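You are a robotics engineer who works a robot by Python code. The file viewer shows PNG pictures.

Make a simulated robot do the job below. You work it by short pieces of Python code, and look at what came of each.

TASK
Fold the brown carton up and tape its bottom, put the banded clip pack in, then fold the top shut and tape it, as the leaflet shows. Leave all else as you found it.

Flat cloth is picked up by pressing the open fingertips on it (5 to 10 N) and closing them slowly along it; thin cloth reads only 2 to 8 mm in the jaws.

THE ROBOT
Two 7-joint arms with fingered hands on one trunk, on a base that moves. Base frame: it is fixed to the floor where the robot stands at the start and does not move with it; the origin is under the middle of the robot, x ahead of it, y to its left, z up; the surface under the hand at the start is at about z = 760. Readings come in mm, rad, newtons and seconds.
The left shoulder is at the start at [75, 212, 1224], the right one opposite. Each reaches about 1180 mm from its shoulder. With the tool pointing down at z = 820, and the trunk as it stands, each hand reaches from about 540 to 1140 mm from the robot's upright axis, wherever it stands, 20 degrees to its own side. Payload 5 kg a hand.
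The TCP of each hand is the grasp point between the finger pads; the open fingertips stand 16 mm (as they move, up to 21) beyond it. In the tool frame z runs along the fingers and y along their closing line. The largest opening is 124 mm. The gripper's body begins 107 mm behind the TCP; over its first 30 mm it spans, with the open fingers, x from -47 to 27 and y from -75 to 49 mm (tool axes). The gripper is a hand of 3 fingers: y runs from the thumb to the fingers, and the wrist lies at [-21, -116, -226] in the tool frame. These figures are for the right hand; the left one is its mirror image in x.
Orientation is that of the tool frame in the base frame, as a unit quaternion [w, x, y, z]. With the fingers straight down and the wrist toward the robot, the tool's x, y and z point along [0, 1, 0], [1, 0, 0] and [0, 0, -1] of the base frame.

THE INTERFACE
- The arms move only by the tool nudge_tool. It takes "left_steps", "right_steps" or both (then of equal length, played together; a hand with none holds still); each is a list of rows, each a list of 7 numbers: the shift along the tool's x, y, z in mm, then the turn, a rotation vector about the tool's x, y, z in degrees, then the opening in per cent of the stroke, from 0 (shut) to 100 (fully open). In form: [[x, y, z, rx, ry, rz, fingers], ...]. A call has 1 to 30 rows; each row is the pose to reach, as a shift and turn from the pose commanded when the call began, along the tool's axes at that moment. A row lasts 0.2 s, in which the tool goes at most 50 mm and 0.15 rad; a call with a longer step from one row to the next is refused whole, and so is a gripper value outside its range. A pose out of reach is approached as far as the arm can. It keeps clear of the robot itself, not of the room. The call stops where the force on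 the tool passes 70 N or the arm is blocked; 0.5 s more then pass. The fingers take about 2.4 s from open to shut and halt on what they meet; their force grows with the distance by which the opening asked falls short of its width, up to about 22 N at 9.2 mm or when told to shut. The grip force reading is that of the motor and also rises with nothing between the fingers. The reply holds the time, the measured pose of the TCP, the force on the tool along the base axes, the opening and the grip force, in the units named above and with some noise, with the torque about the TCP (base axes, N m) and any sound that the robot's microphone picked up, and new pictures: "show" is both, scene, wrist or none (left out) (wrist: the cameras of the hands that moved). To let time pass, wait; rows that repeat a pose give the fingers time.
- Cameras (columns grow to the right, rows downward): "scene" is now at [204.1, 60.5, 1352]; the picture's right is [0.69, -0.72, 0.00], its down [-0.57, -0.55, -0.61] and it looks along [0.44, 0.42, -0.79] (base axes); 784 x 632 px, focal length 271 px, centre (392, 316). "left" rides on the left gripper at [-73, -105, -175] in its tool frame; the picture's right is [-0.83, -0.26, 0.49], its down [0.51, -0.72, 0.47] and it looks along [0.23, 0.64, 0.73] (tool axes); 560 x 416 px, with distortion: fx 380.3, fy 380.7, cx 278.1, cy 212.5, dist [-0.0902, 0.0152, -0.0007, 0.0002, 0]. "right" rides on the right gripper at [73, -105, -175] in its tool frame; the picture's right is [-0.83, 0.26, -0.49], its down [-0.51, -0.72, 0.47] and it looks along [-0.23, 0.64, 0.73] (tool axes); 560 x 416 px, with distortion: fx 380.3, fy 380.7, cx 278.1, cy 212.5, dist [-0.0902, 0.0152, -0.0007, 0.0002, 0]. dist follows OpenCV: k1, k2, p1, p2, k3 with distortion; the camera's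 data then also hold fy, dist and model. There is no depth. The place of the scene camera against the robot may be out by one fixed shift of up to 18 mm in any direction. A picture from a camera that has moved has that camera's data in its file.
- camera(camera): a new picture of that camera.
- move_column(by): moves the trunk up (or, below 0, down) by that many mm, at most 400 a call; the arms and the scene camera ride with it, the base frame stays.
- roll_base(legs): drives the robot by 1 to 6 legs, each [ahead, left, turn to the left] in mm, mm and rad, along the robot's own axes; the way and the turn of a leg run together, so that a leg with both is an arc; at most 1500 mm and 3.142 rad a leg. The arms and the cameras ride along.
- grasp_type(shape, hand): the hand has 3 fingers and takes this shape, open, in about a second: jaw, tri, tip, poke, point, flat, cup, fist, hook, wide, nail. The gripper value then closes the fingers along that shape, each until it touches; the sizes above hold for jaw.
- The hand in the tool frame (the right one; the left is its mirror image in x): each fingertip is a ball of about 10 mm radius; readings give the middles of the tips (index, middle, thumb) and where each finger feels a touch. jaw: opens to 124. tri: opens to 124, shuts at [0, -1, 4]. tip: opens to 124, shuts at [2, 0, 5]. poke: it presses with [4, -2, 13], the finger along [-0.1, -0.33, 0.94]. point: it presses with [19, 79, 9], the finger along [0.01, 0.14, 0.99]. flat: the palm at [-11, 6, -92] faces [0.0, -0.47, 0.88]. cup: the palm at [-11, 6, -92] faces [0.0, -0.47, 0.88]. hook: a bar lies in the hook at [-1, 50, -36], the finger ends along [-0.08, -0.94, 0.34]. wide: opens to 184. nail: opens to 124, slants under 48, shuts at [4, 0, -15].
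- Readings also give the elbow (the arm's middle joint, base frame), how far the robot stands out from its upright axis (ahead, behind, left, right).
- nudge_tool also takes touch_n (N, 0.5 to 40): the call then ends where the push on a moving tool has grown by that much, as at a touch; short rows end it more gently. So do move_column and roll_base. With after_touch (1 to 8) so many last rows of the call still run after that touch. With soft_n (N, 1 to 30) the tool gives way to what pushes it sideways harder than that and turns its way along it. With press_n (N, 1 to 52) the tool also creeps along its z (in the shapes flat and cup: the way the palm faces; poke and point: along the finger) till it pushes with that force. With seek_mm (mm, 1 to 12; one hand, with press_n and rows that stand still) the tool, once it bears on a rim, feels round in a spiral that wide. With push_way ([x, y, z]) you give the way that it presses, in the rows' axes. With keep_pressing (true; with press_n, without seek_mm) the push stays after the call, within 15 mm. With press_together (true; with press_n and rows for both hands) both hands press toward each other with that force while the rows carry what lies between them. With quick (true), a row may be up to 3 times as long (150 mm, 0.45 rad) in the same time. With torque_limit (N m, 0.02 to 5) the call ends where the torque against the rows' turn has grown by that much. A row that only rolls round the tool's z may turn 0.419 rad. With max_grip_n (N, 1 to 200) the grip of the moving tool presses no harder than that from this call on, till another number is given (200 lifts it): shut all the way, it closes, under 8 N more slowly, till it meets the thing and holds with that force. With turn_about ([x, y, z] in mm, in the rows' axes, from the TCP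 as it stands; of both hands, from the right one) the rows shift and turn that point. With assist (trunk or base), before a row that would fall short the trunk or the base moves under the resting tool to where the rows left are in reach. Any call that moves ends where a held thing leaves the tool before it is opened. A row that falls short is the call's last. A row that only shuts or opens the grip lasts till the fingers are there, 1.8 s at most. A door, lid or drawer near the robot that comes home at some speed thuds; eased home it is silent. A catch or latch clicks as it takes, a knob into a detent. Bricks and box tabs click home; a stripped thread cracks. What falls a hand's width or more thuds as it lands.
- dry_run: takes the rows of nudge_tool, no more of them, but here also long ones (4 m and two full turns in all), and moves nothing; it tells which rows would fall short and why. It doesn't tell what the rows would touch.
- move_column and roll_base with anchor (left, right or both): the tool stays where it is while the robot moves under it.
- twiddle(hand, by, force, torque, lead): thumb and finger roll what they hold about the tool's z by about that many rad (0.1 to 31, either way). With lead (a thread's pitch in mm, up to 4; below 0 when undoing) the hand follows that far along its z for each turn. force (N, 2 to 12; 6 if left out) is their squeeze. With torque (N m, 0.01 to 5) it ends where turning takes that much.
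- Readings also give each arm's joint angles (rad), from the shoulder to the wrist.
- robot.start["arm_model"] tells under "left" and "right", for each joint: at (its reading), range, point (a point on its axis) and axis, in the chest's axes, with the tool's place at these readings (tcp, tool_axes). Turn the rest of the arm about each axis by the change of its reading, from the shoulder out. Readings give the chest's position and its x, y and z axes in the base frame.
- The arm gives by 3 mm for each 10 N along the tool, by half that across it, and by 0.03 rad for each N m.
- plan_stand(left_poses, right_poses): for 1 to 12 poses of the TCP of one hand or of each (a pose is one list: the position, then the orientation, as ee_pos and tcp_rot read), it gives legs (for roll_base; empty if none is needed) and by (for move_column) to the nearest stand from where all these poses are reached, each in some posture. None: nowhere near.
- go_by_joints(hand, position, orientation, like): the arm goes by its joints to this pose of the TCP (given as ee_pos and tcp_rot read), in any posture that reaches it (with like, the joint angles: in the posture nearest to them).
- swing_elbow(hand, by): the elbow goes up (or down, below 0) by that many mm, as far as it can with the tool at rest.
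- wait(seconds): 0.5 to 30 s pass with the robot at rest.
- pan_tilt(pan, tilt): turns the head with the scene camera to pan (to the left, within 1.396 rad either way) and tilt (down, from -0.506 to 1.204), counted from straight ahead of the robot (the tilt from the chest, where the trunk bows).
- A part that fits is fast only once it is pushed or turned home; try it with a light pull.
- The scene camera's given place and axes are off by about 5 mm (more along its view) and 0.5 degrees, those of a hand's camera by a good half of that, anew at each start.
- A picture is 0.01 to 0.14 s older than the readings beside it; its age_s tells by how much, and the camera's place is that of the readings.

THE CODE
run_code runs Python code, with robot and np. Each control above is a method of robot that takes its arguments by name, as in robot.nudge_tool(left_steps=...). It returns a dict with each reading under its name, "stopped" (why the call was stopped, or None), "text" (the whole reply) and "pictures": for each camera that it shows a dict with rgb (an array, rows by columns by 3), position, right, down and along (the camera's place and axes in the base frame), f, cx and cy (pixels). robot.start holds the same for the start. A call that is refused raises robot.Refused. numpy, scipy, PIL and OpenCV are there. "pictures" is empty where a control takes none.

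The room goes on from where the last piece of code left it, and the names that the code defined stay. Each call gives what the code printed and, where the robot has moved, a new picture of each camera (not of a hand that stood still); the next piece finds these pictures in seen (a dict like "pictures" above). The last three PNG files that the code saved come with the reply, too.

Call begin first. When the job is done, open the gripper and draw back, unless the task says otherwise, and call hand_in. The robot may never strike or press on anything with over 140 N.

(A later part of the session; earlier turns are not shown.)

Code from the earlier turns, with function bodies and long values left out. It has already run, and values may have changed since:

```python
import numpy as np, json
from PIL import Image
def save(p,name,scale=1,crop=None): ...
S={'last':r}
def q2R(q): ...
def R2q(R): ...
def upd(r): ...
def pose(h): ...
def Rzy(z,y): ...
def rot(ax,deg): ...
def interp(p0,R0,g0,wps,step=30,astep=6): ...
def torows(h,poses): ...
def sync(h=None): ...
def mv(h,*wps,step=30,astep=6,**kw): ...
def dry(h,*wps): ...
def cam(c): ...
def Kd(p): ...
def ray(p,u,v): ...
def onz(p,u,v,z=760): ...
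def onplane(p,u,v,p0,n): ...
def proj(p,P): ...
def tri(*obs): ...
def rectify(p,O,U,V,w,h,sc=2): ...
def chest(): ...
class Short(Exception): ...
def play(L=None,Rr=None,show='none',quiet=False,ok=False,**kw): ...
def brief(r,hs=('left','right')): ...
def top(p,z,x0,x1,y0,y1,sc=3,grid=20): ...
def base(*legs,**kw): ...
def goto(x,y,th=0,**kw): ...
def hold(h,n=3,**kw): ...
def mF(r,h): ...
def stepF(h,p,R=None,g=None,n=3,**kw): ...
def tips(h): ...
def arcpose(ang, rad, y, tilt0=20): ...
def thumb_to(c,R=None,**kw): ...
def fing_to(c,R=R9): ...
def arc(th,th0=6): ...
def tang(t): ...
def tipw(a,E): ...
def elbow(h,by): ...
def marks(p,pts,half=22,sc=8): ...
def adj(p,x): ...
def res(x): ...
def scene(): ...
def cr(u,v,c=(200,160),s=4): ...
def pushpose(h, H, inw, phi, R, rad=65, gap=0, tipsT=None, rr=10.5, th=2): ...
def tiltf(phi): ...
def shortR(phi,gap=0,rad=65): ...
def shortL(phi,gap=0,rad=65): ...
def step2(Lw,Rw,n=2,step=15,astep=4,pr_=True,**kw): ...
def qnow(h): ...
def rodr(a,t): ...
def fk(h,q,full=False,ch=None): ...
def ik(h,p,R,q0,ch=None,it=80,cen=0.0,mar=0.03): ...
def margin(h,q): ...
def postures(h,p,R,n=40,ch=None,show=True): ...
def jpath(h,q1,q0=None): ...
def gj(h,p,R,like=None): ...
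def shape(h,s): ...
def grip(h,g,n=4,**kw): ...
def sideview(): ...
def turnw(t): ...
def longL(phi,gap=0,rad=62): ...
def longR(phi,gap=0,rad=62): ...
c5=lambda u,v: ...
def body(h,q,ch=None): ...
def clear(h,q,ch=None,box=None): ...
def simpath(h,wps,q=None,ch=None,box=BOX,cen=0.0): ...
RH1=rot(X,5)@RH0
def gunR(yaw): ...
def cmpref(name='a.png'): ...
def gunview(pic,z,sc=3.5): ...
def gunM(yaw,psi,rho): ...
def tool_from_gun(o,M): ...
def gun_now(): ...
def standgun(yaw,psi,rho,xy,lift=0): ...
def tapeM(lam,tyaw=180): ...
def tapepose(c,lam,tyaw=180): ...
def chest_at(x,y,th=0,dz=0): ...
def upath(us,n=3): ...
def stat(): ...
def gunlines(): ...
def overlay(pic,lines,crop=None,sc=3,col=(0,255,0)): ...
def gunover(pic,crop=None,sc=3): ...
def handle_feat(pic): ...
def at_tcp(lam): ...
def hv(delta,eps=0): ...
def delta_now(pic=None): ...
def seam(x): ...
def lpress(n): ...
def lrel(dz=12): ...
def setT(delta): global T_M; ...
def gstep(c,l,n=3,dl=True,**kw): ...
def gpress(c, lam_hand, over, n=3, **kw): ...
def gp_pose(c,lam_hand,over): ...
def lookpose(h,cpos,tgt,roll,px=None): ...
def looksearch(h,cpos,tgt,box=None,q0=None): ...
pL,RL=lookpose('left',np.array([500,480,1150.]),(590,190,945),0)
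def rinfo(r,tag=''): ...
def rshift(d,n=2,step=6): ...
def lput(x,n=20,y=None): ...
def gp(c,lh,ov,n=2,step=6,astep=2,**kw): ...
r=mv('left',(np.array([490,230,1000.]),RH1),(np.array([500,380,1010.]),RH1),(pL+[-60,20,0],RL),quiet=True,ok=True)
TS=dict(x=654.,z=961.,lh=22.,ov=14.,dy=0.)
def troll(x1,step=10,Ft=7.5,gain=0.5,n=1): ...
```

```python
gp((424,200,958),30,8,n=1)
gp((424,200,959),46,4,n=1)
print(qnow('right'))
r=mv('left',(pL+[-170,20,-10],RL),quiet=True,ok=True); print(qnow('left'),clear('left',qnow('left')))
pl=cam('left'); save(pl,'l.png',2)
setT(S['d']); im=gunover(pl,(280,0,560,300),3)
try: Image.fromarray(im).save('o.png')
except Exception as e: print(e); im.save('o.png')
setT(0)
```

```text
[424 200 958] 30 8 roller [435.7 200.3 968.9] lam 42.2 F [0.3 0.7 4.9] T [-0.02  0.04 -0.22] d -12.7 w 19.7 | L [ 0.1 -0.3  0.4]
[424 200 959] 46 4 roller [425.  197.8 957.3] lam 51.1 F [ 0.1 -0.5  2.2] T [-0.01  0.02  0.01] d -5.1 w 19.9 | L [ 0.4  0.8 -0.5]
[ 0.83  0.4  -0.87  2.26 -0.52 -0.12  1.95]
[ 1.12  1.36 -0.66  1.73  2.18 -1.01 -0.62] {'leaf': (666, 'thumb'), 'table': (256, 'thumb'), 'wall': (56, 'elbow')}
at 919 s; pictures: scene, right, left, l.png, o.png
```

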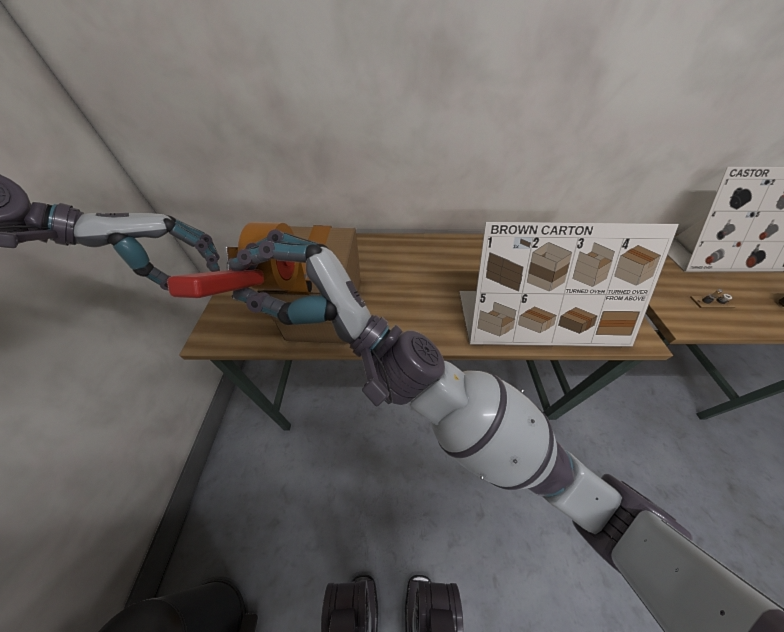

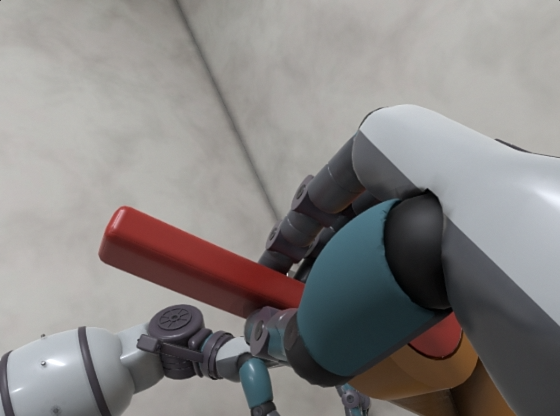

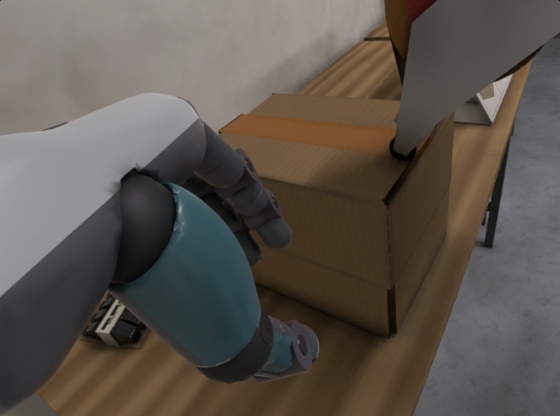

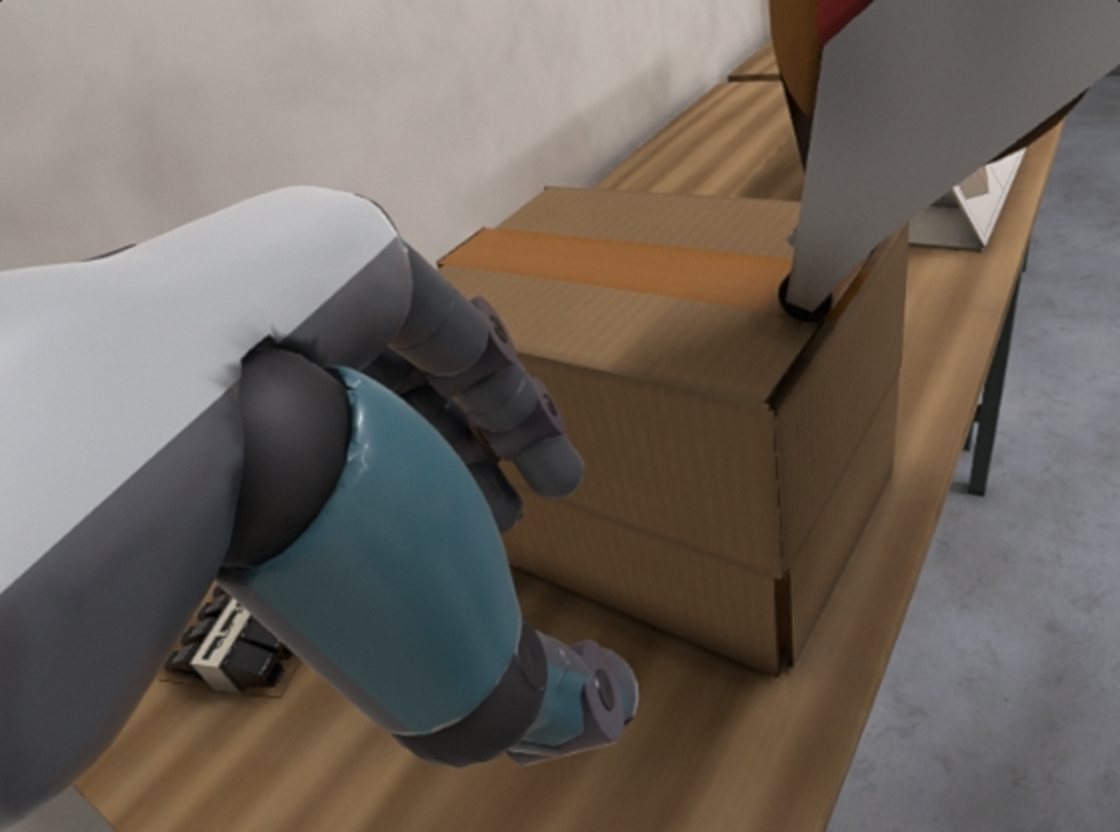

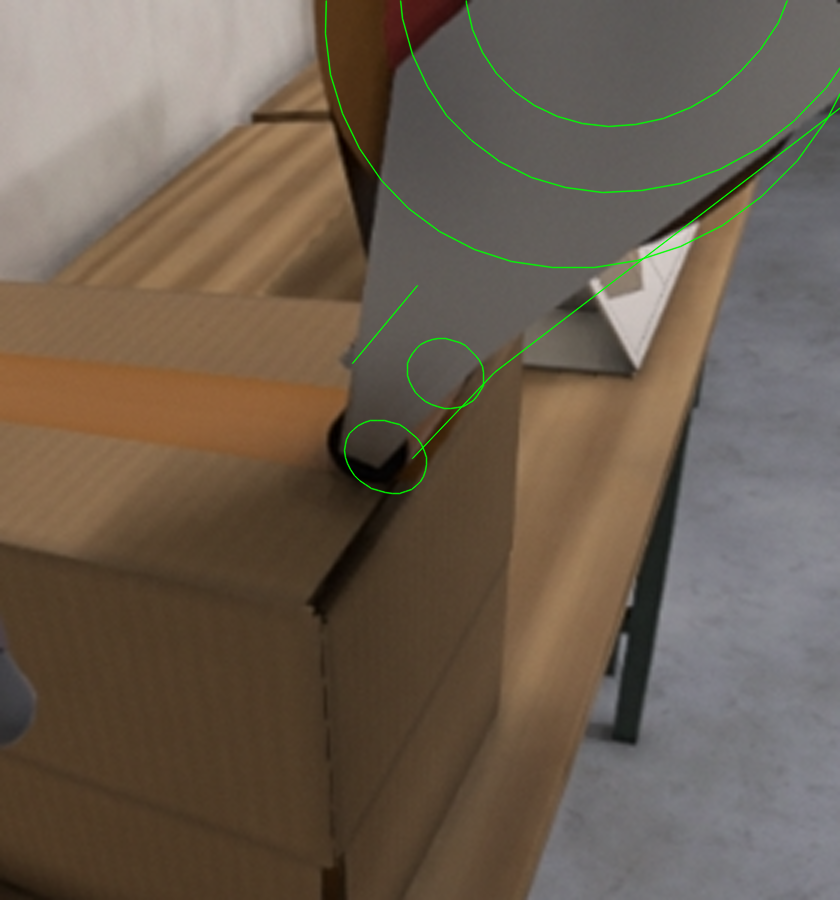

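```python
dry('right',gp_pose((424,200,959),80,-4),gp_pose((396,200,955),85,-8),gp_pose((402,200,940),95,-15),gp_pose((402,200,890),95,-15))
gp((424,200,959),62,0,n=1)
gp((424,200,959),80,-4,n=1); print(qnow('right'))
r=mv('left',(np.array([560,380,1020.]),RH1),(np.array([590,seam(590)+1,1005.]),RH1),quiet=True,ok=True)
lput(590,20)
print(qnow('left'),clear('left',qnow('left')))
```

```text
every row is in reach
right fingertips at the last pose, as now bent (base frame): [[204.0, 207.0, 971.0], [227.0, 204.0, 976.0], [214.0, 205.0, 935.0]]
[424 200 959] 62 0 roller [423.7 197.3 960.6] lam 63.1 F [ 0.  -0.7  1.1] T [ 0.03 -0.01  0.14] d -1.1 w 18.6 | L [-0.3  0.3  0. ]
[424 200 959] 80 -4 roller [425.4 199.9 963.4] lam 77.9 F [0.2 0.8 0.6] T [ 0.01 -0.03  0.25] d 2.0 w 18.6 | L [-0.1  0.1 -0.5]
[ 0.58  0.26 -0.68  2.1  -0.71  0.56  1.54]
[588.7, 193.2, 967.7] [0.4 0.  4.7]
press [590.9, 193.7, 965.8] [ 1.79 -0.24 15.84] ['left_touch: [[-11.9, 36.7, 15.7], -, [-4.3, -40.3, 16.6]]']
[ 1.44  0.87 -0.85  1.8   1.3  -1.07 -0.73] {'leaf': (397, 'palm'), 'table': (257, 'thumb'), 'wall': (172, 'elbow')}
at 931 s; pictures: scene, right, left
```

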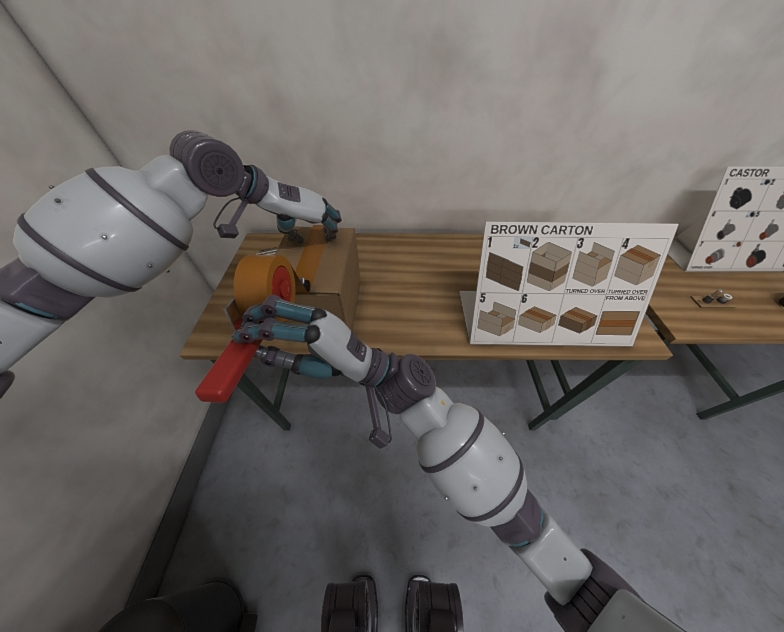

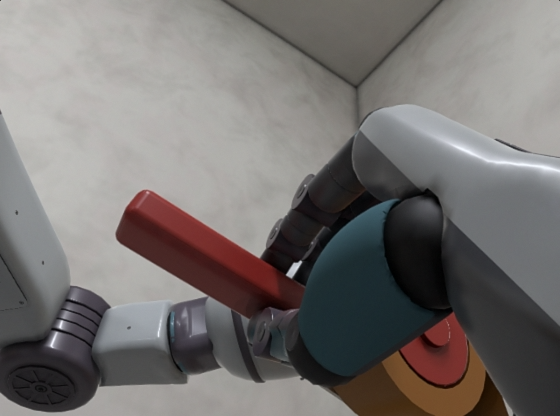

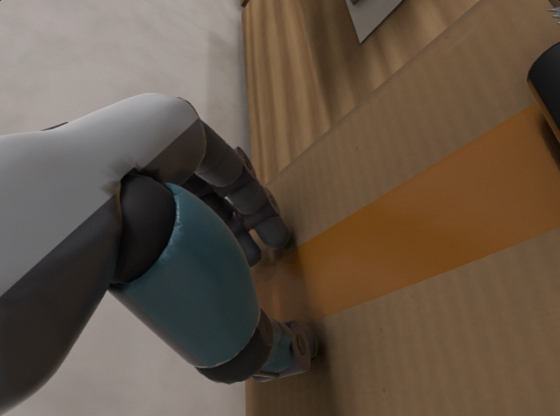

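```python
gp((408,200,964),84,-5,n=0)
gp((388,200,960),90,-6,n=0)
gp((388,200,941),103,-6,n=2); print(qnow('right'),clear('right',qnow('right')))
for x in (393,396): gp((x,200,941),103,-6)
```

```text
[408 200 964] 84 -5 roller [403.2 198.6 954.8] lam 76.8 F [-0.1  1.   0.1] T [ 0.05 -0.02  0.35] d 7.2 w 18.6 | L [ 4.6  1.3 22.1]
[388 200 960] 90 -6 roller [387.6 197.4 959.9] lam 84.8 F [ 0.3 -0.5 -0.6] T [0.05 0.04 0.34] d 5.2 w 18.4 | L [ 3.7  0.8 19.6]
[388 200 941] 103 -6 roller [384.2 198.  947.2] lam 98.9 F [-0.36  0.33  0.12] T [ 0.05 -0.03  0.3 ] d 4.2 w 19.1 | L [ 2.08 -0.32 19.71]
[ 0.49  0.23 -0.65  1.98 -0.77  0.96  1.16] {'leaf': (206, 'wrist'), 'table': (109, 'wrist'), 'wall': (605, 'wrist')}
[393 200 941] 103 -6 roller [390.9 198.6 946.8] lam 98.9 F [ 0.1  -0.3   0.08] T [0.08 0.01 0.34] d 4.1 w 19.1 | L [ 1.93  0.21 18.58]
[396 200 941] 103 -6 roller [392.9 197.8 944.4] lam 98.7 F [-0.07 -0.14 -0.09] T [0.06 0.03 0.33] d 4.2 w 19.1 | L [ 1.47  0.28 18.86]
at 939 s; pictures: scene, right
```

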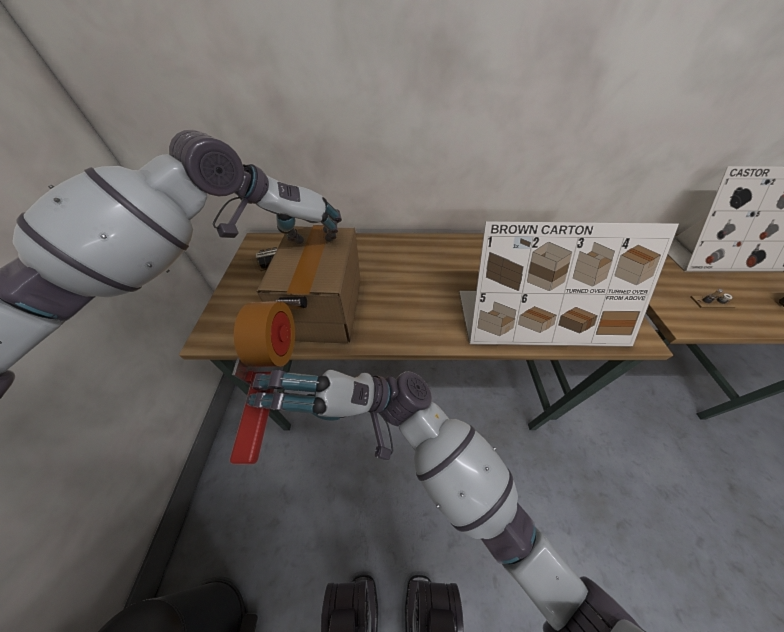

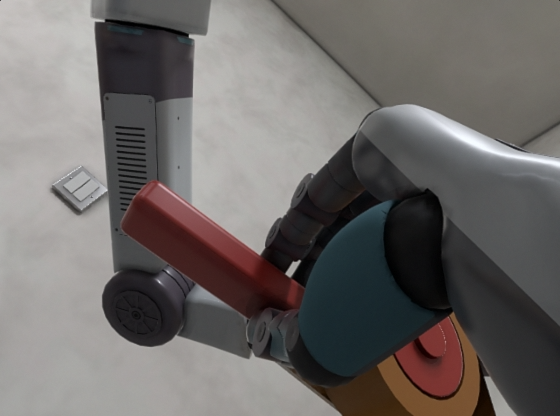

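```python
gp((397,200.5,935),103,-6)
x=397
for i in range(10):
    x+=1.5; gp((x,200.5,935),103,-6)
    if S['F'][0]<-4.8: break
setT(S['d']); Image.fromarray(np.array(gunover(scene(),(220,250,380,400),5))).save('o.png'); setT(0)
```

```text
[397.  200.5 935. ] 103 -6 roller [394.6 199.7 937.6] lam 98.3 F [0.19 0.08 0.11] T [0.05 0.03 0.34] d 4.7 w 19.2 | L [ 2.15  0.03 19.28]
[398.5 200.5 935. ] 103 -6 roller [396.2 199.5 944. ] lam 100.0 F [-0.33 -0.11 -0.3 ] T [0.05 0.01 0.33] d 3.0 w 19.5 | L [ 2.12  0.31 19.22]
[400.  200.5 935. ] 103 -6 roller [397.2 198.2 944.2] lam 100.0 F [-0.25  0.22  0.16] T [0.04 0.   0.33] d 3.0 w 19.5 | L [ 2.23  0.53 19.45]
[401.5 200.5 935. ] 103 -6 roller [397.2 198.7 931.5] lam 96.7 F [-2.75 -0.03  0.6 ] T [ 0.03 -0.01  0.29] d 6.5 w 18.7 | L [ 2.51 -0.06 18.63]
[403.  200.5 935. ] 103 -6 roller [397.6 199.4 930.1] lam 96.2 F [-5.03 -0.01  0.58] T [0.05 0.04 0.32] d 7.0 w 18.8 | L [ 3.05  0.12 18.92]
at 944 s; pictures: scene, right, o.png
```

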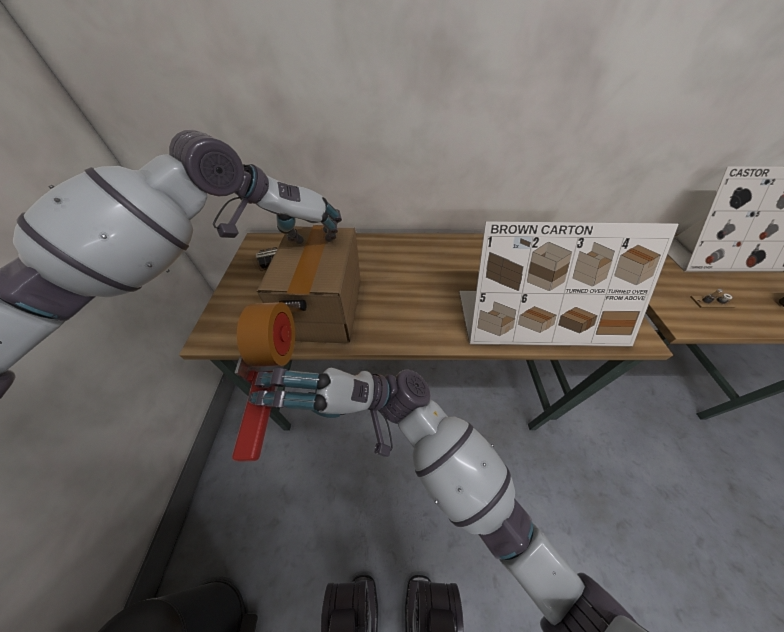

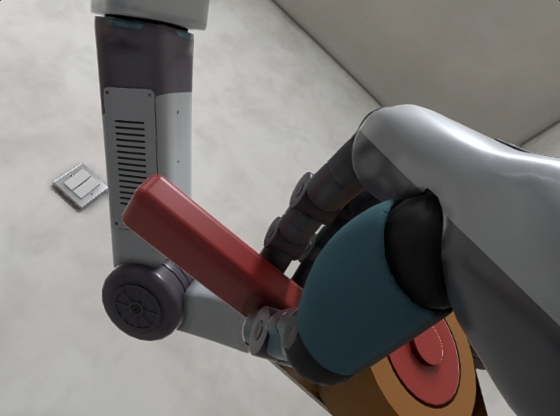

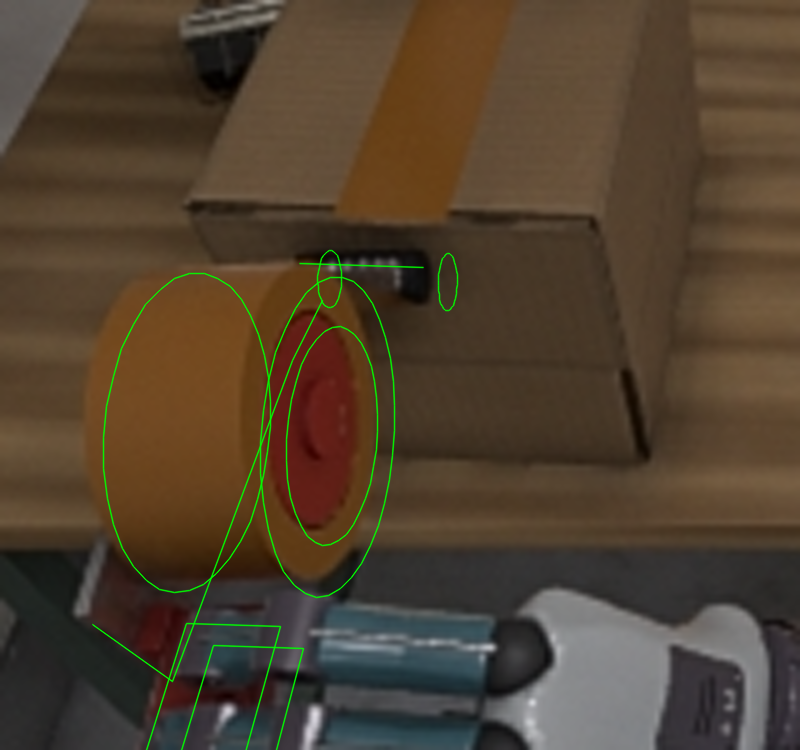

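```python
gp((396,200.5,935),103,-6,n=0)
EPS=2.6; setT(0)
gp((396,199.5,939),103,-6,n=1)
setT(S['d']); Image.fromarray(np.array(gunover(scene(),(220,250,380,400),5))).save('o1.png'); setT(0)
x=398.5
for i in range(8):
    x+=1.5; gp((x,199.5,941),103,-6)
    if S['F'][0]<-5.2: break
setT(S['d']); Image.fromarray(np.array(gunover(scene(),(220,250,380,400),5))).save('o.png'); setT(0)
```

```text
[396.  200.5 935. ] 103 -6 roller [393.4 198.2 931.6] lam 96.1 F [ 0.7 -0.8 -0.3] T [0.06 0.01 0.33] d 7.0 w 18.2 | L [ 1.   1.6 19.3]
[396.  199.5 939. ] 103 -6 roller [393.  196.2 936.7] lam 97.0 F [-0.8  0.5  1.3] T [0.07 0.01 0.32] d 6.0 w 18.6 | L [ 1.4  0.9 18.1]
[400.  199.5 941. ] 103 -6 roller [396.3 197.7 942.4] lam 97.8 F [-0.17 -0.12  0.16] T [0.03 0.04 0.35] d 5.4 w 18.6 | L [ 0.72  0.35 18.65]
[401.5 199.5 941. ] 103 -6 roller [398.8 197.9 944.7] lam 98.2 F [-0.65  0.46  0.29] T [ 0.03 -0.03  0.33] d 5.0 w 18.6 | L [ 2.05  1.19 19.27]
[403.  199.5 941. ] 103 -6 roller [399.  197.5 941. ] lam 97.1 F [-4.44 -0.2   0.51] T [0.02 0.01 0.29] d 6.1 w 18.6 | L [ 2.35  0.86 18.35] heard: rip
[404.5 199.5 941. ] 103 -6 roller [398.  198.4 939.1] lam 96.8 F [-7.38  0.04  0.26] T [0.06 0.02 0.39] d 6.3 w 18.7 | L [ 2.87  0.04 18.52]
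at 949 s; pictures: scene, right, o1.png, o.png
```

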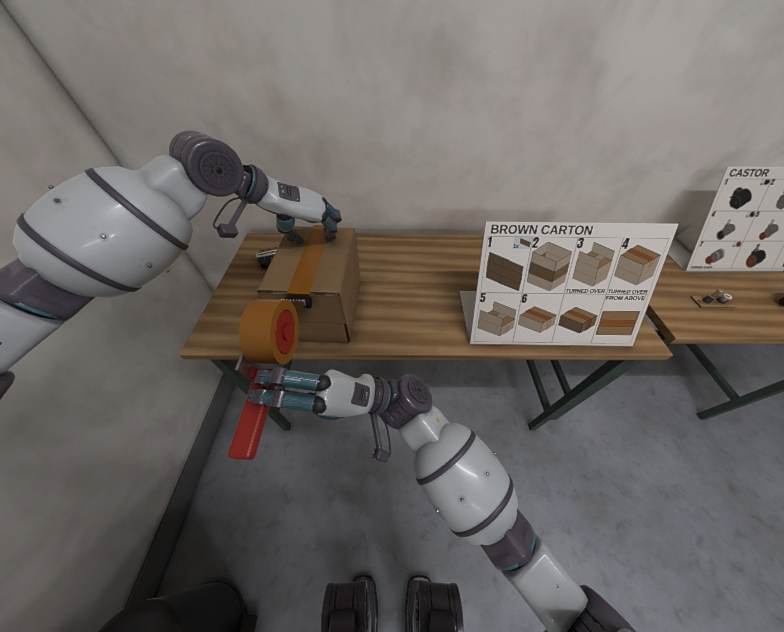

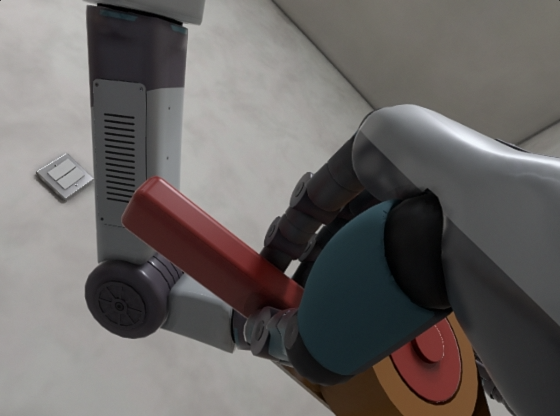

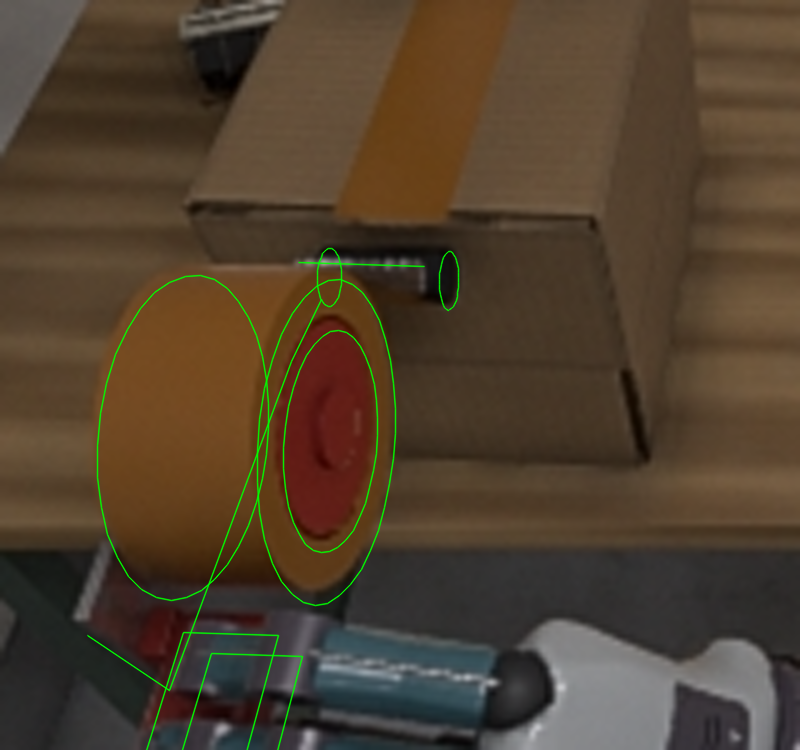

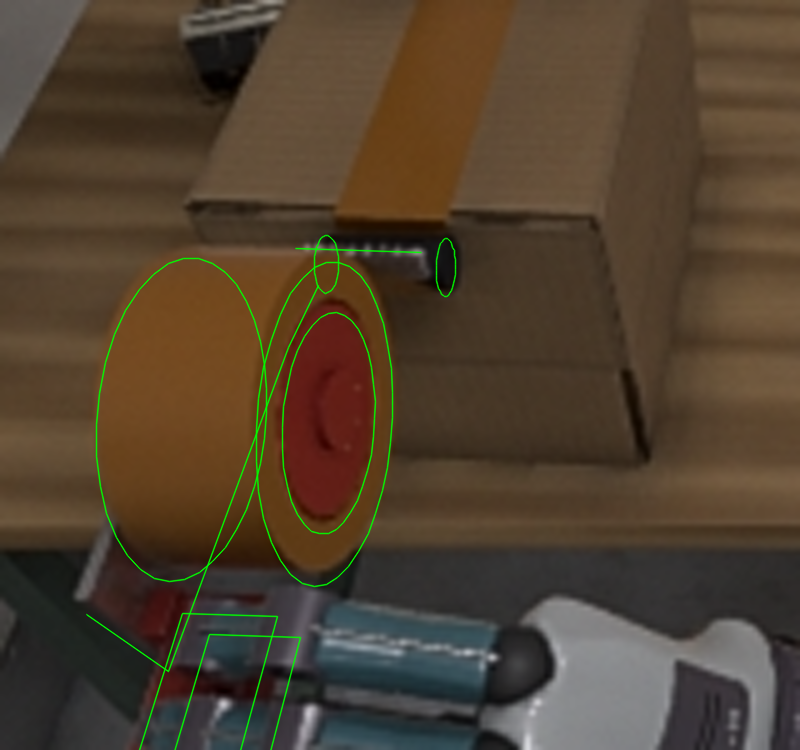

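```python
x=404.
for z in (935,929,923,917,911,905,899,893):
    gp((x,199.5,z),103,-6)
    x+=float(np.clip(0.35*(6.2+S['F'][0]),-1.2,1.2))
    if S['F'][0]<-11: break
save(scene(),'s.png',5,(220,250,380,400))
```

```text
[404.  199.5 935. ] 103 -6 roller [397.6 198.8 939.8] lam 98.6 F [-7.75  0.41  0.41] T [0.09 0.04 0.24] d 4.6 w 18.7 | L [ 2.1   0.31 19.85]
[403.5 199.5 929. ] 103 -6 roller [398.7 198.4 940.4] lam 100.3 F [-8.02  0.23  0.5 ] T [0.04 0.   0.28] d 2.9 w 18.7 | L [ 2.4   0.05 19.42]
[402.8 199.5 923. ] 103 -6 roller [397.9 197.8 939.2] lam 101.9 F [-6.09  0.38  0.4 ] T [0.03 0.02 0.25] d 1.4 w 18.7 | L [ 2.21 -0.08 20.41]
[402.9 199.5 917. ] 103 -6 roller [397.3 196.5 938.8] lam 103.9 F [-7.42  0.44  0.14] T [ 0.04 -0.01  0.21] d -0.6 w 19.0 | L [ 2.75 -0.52 19.3 ]
[402.4 199.5 911. ] 103 -6 roller [398.1 198.2 931.7] lam 103.7 F [-4.89  0.01  0.31] T [0.03 0.02 0.19] d -0.4 w 20.0 | L [ 1.9   0.67 20.36] heard: rip
[402.9 199.5 905. ] 103 -6 roller [399.7 198.7 904. ] lam 96.9 F [-3.18  0.15  0.27] T [0.03 0.03 0.34] d 6.3 w 20.0 | L [ 1.77  0.61 20.6 ] heard: rip
[403.9 199.5 899. ] 103 -6 roller [400.3 198.2 884.3] lam 92.7 F [-4.05  0.25  0.19] T [ 0.07 -0.    0.38] d 10.5 w 19.8 | L [ 1.16  0.87 20.7 ]
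[404.7 199.5 893. ] 103 -6 roller [399.8 196.9 878.7] lam 92.9 F [-3.35  0.29 -0.22] T [0.05 0.01 0.42] d 10.4 w 19.8 | L [ 0.56  0.28 20.57]
at 958 s; pictures: scene, right, s.png
```

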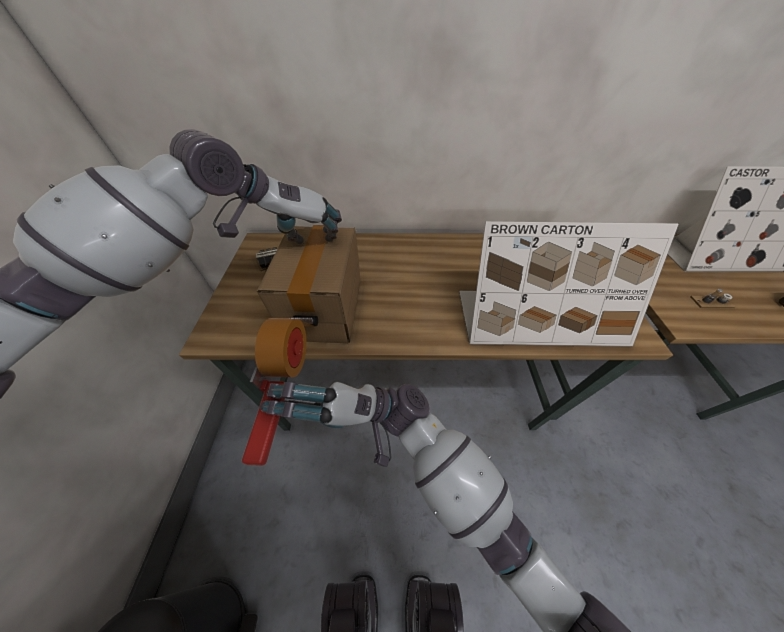

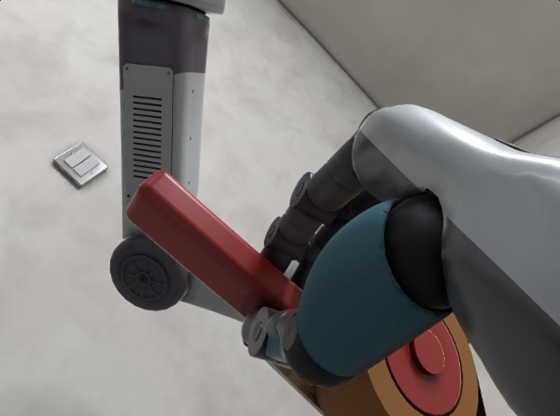

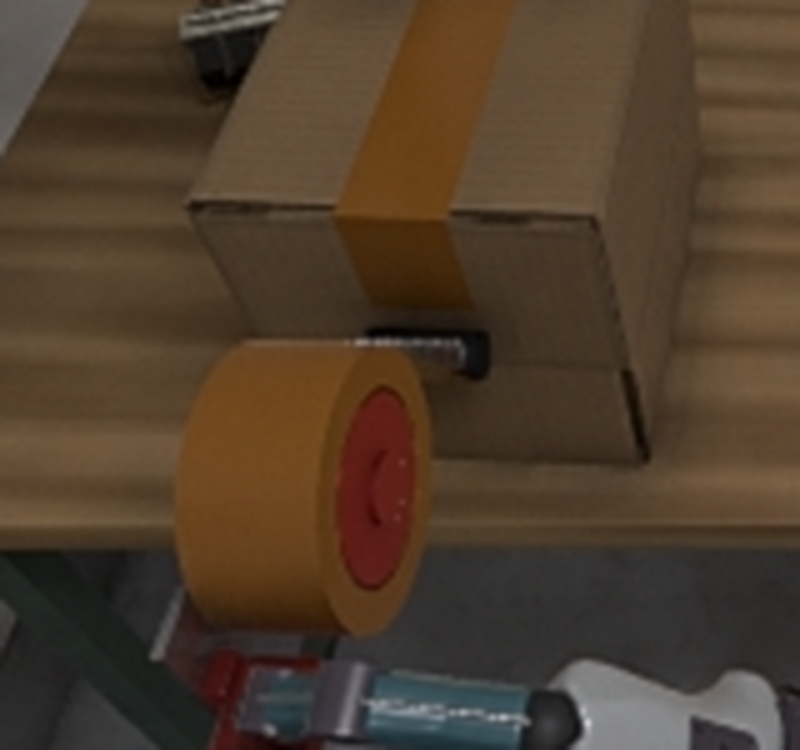

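```python
gp((398,199.5,893),103,-8,n=1)
for lh in (90,78,66,56,48):
    gp((397,199.5,884),lh,-7,n=1,step=10,astep=3)
    if any('snap' in e for e in S['ex']) or S['F'][0]<-3: break
save(scene(),'s.png',5,(220,220,380,370)); print(qnow('right'))
```

```text
[398.  199.5 893. ] 103 -8 roller [396.  197.9 892.2] lam 95.3 F [ 0.5 -0.1  0.2] T [0.07 0.03 0.34] d 7.8 w 19.6 | L [ 0.4  0.1 20.8]
[397.  199.5 884. ] 90 -7 roller [392.7 198.1 876.4] lam 80.7 F [-0.6 -0.1  0.5] T [ 0.05 -0.01  0.36] d 9.4 w 19.6 | L [ 1.4  0.4 20.6]
[397.  199.5 884. ] 78 -7 roller [391.  198.8 878.5] lam 69.0 F [-0.2 -0.2 -0.4] T [0.05 0.02 0.37] d 9.3 w 19.6 | L [ 0.7 -0.3 18.8]
[397.  199.5 884. ] 66 -7 roller [392.6 196.2 879.8] lam 57.8 F [-0.3  0.7 -0.1] T [ 0.04 -0.02  0.34] d 8.5 w 19.6 | L [ 2.8 -0.2 18.9]
[397.  199.5 884. ] 56 -7 roller [389.7 196.5 878.5] lam 47.4 F [-0.3 -0.2  0.2] T [ 0.06 -0.02  0.32] d 8.7 w 19.2 | L [-0.2  0.  19.4]
[397.  199.5 884. ] 48 -7 roller [390.5 198.1 878.7] lam 39.3 F [-0.4  0.4  0. ] T [ 0.06 -0.05  0.29] d 8.9 w 19.2 | L [ 1.5  1.1 19.1]
[ 0.7   0.38 -0.82  2.2  -0.5  -0.01  1.79]
at 966 s; pictures: scene, right, s.png
```

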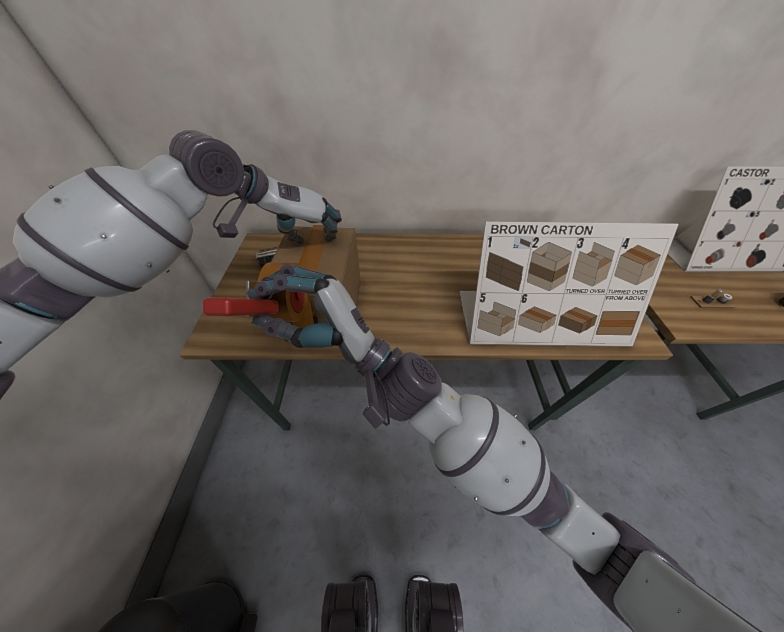

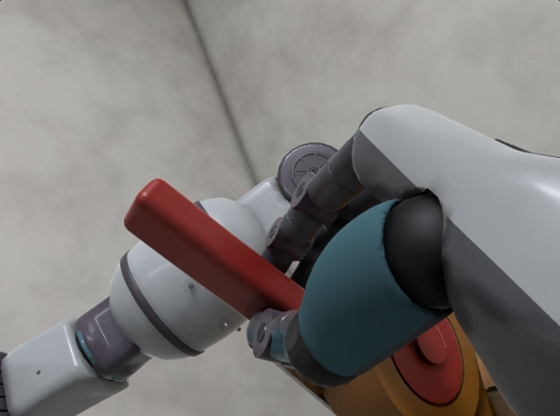

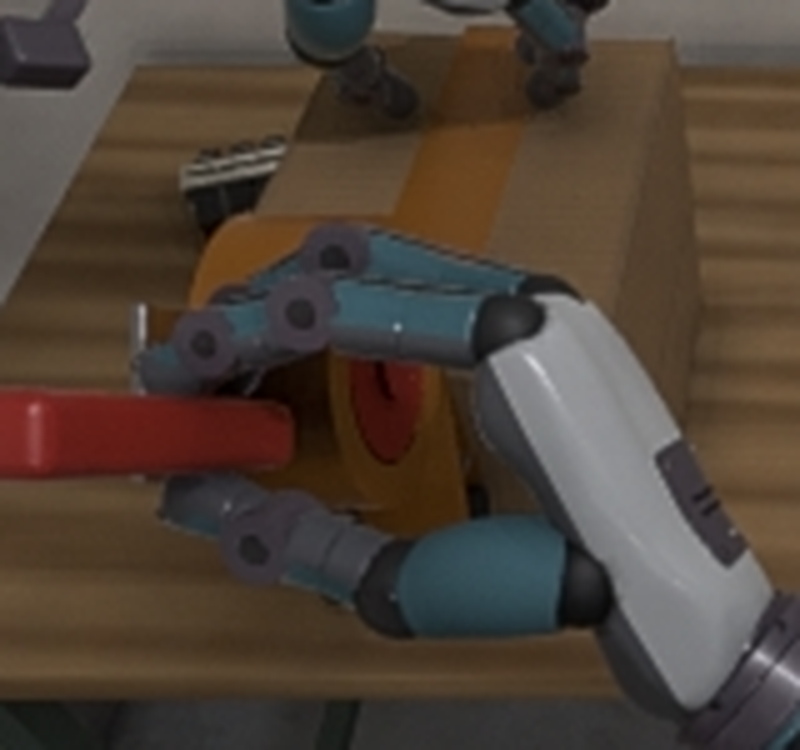

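```python
for x in (400,403,406,409,412):
    gp((x,199.5,884),49,-7,n=2)
    if any('snap' in e for e in S['ex']) or S['F'][0]<-2: break
```

```text
[400.  199.5 884. ] 49 -7 roller [394.3 197.5 879.8] lam 40.7 F [ 0.27 -0.34 -0.01] T [ 0.04 -0.03  0.27] d 8.6 w 18.9 | L [ 1.38  0.39 19.88]
[403.  199.5 884. ] 49 -7 roller [396.7 198.3 881.9] lam 41.0 F [-1.99  0.06  1.53] T [ 0.04 -0.01  0.26] d 8.3 w 18.9 | L [ 1.58  0.23 19.3 ]
[406.  199.5 884. ] 49 -7 roller [396.3 197.6 880.2] lam 40.0 F [-3.27  0.37  3.35] T [ 0.02 -0.04  0.29] d 9.3 w 18.8 | L [ 2.09  0.17 18.76]
at 969 s; pictures: scene, right
```

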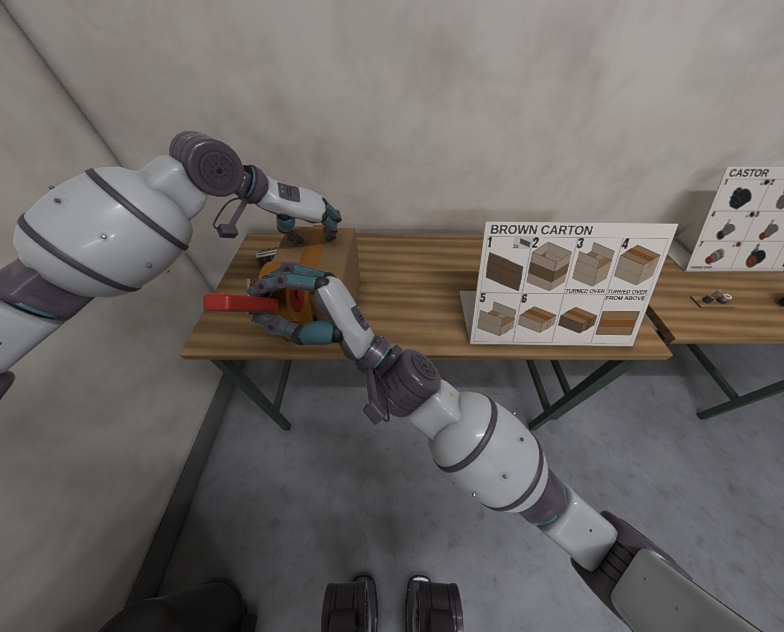

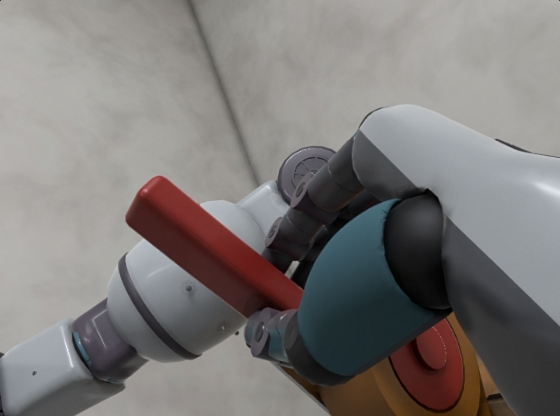

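```python
for x in (395,380,365,350,335,320,305,290):
    gp((x,199.5,886),49,-7,n=1,step=8)
    if any('snap' in e for e in S['ex']): break
print(qnow('right'))
save(scene(),'s.png',5,(220,220,380,370))
```

```text
[395.  199.5 886. ] 49 -7 roller [392.3 197.9 885.1] lam 42.0 F [ 1.  -0.8 -0.2] T [ 0.05 -0.06  0.28] d 7.2 w 18.8 | L [ 0.7  0.3 20.1]
[380.  199.5 886. ] 49 -7 roller [368.6 197.8 880.2] lam 39.0 F [-0.1  0.4  0.4] T [ 0.05 -0.07  0.24] d 10.2 w 18.4 | L [ 1.2  0.7 20.8]
[365.  199.5 886. ] 49 -7 roller [353.8 198.  879.9] lam 38.9 F [-0.2 -0.2  0.2] T [ 0.08 -0.06  0.27] d 10.3 w 18.4 | L [ 0.9 -0.1 19.6]
[350.  199.5 886. ] 49 -7 roller [340.5 197.6 880.4] lam 39.4 F [ 0.2 -0.1  0.1] T [ 0.09 -0.02  0.28] d 9.9 w 18.3 | L [ 1.7  0.1 18.9]
[335.  199.5 886. ] 49 -7 roller [324.5 197.3 879.5] lam 39.1 F [-0.3 -0.1  0.7] T [0.06 0.   0.26] d 10.0 w 18.3 | L [ 1.6 -0.5 19.4]
[320.  199.5 886. ] 49 -7 roller [310.3 197.8 881.4] lam 39.3 F [-0.1 -0.4 -0.5] T [ 0.03 -0.05  0.28] d 9.9 w 18.3 | L [ 0.7 -0.5 19.4] heard: snap
[ 0.56  0.39 -0.86  2.33 -0.54 -0.04  1.68]
at 975 s; pictures: scene, right, s.png
```

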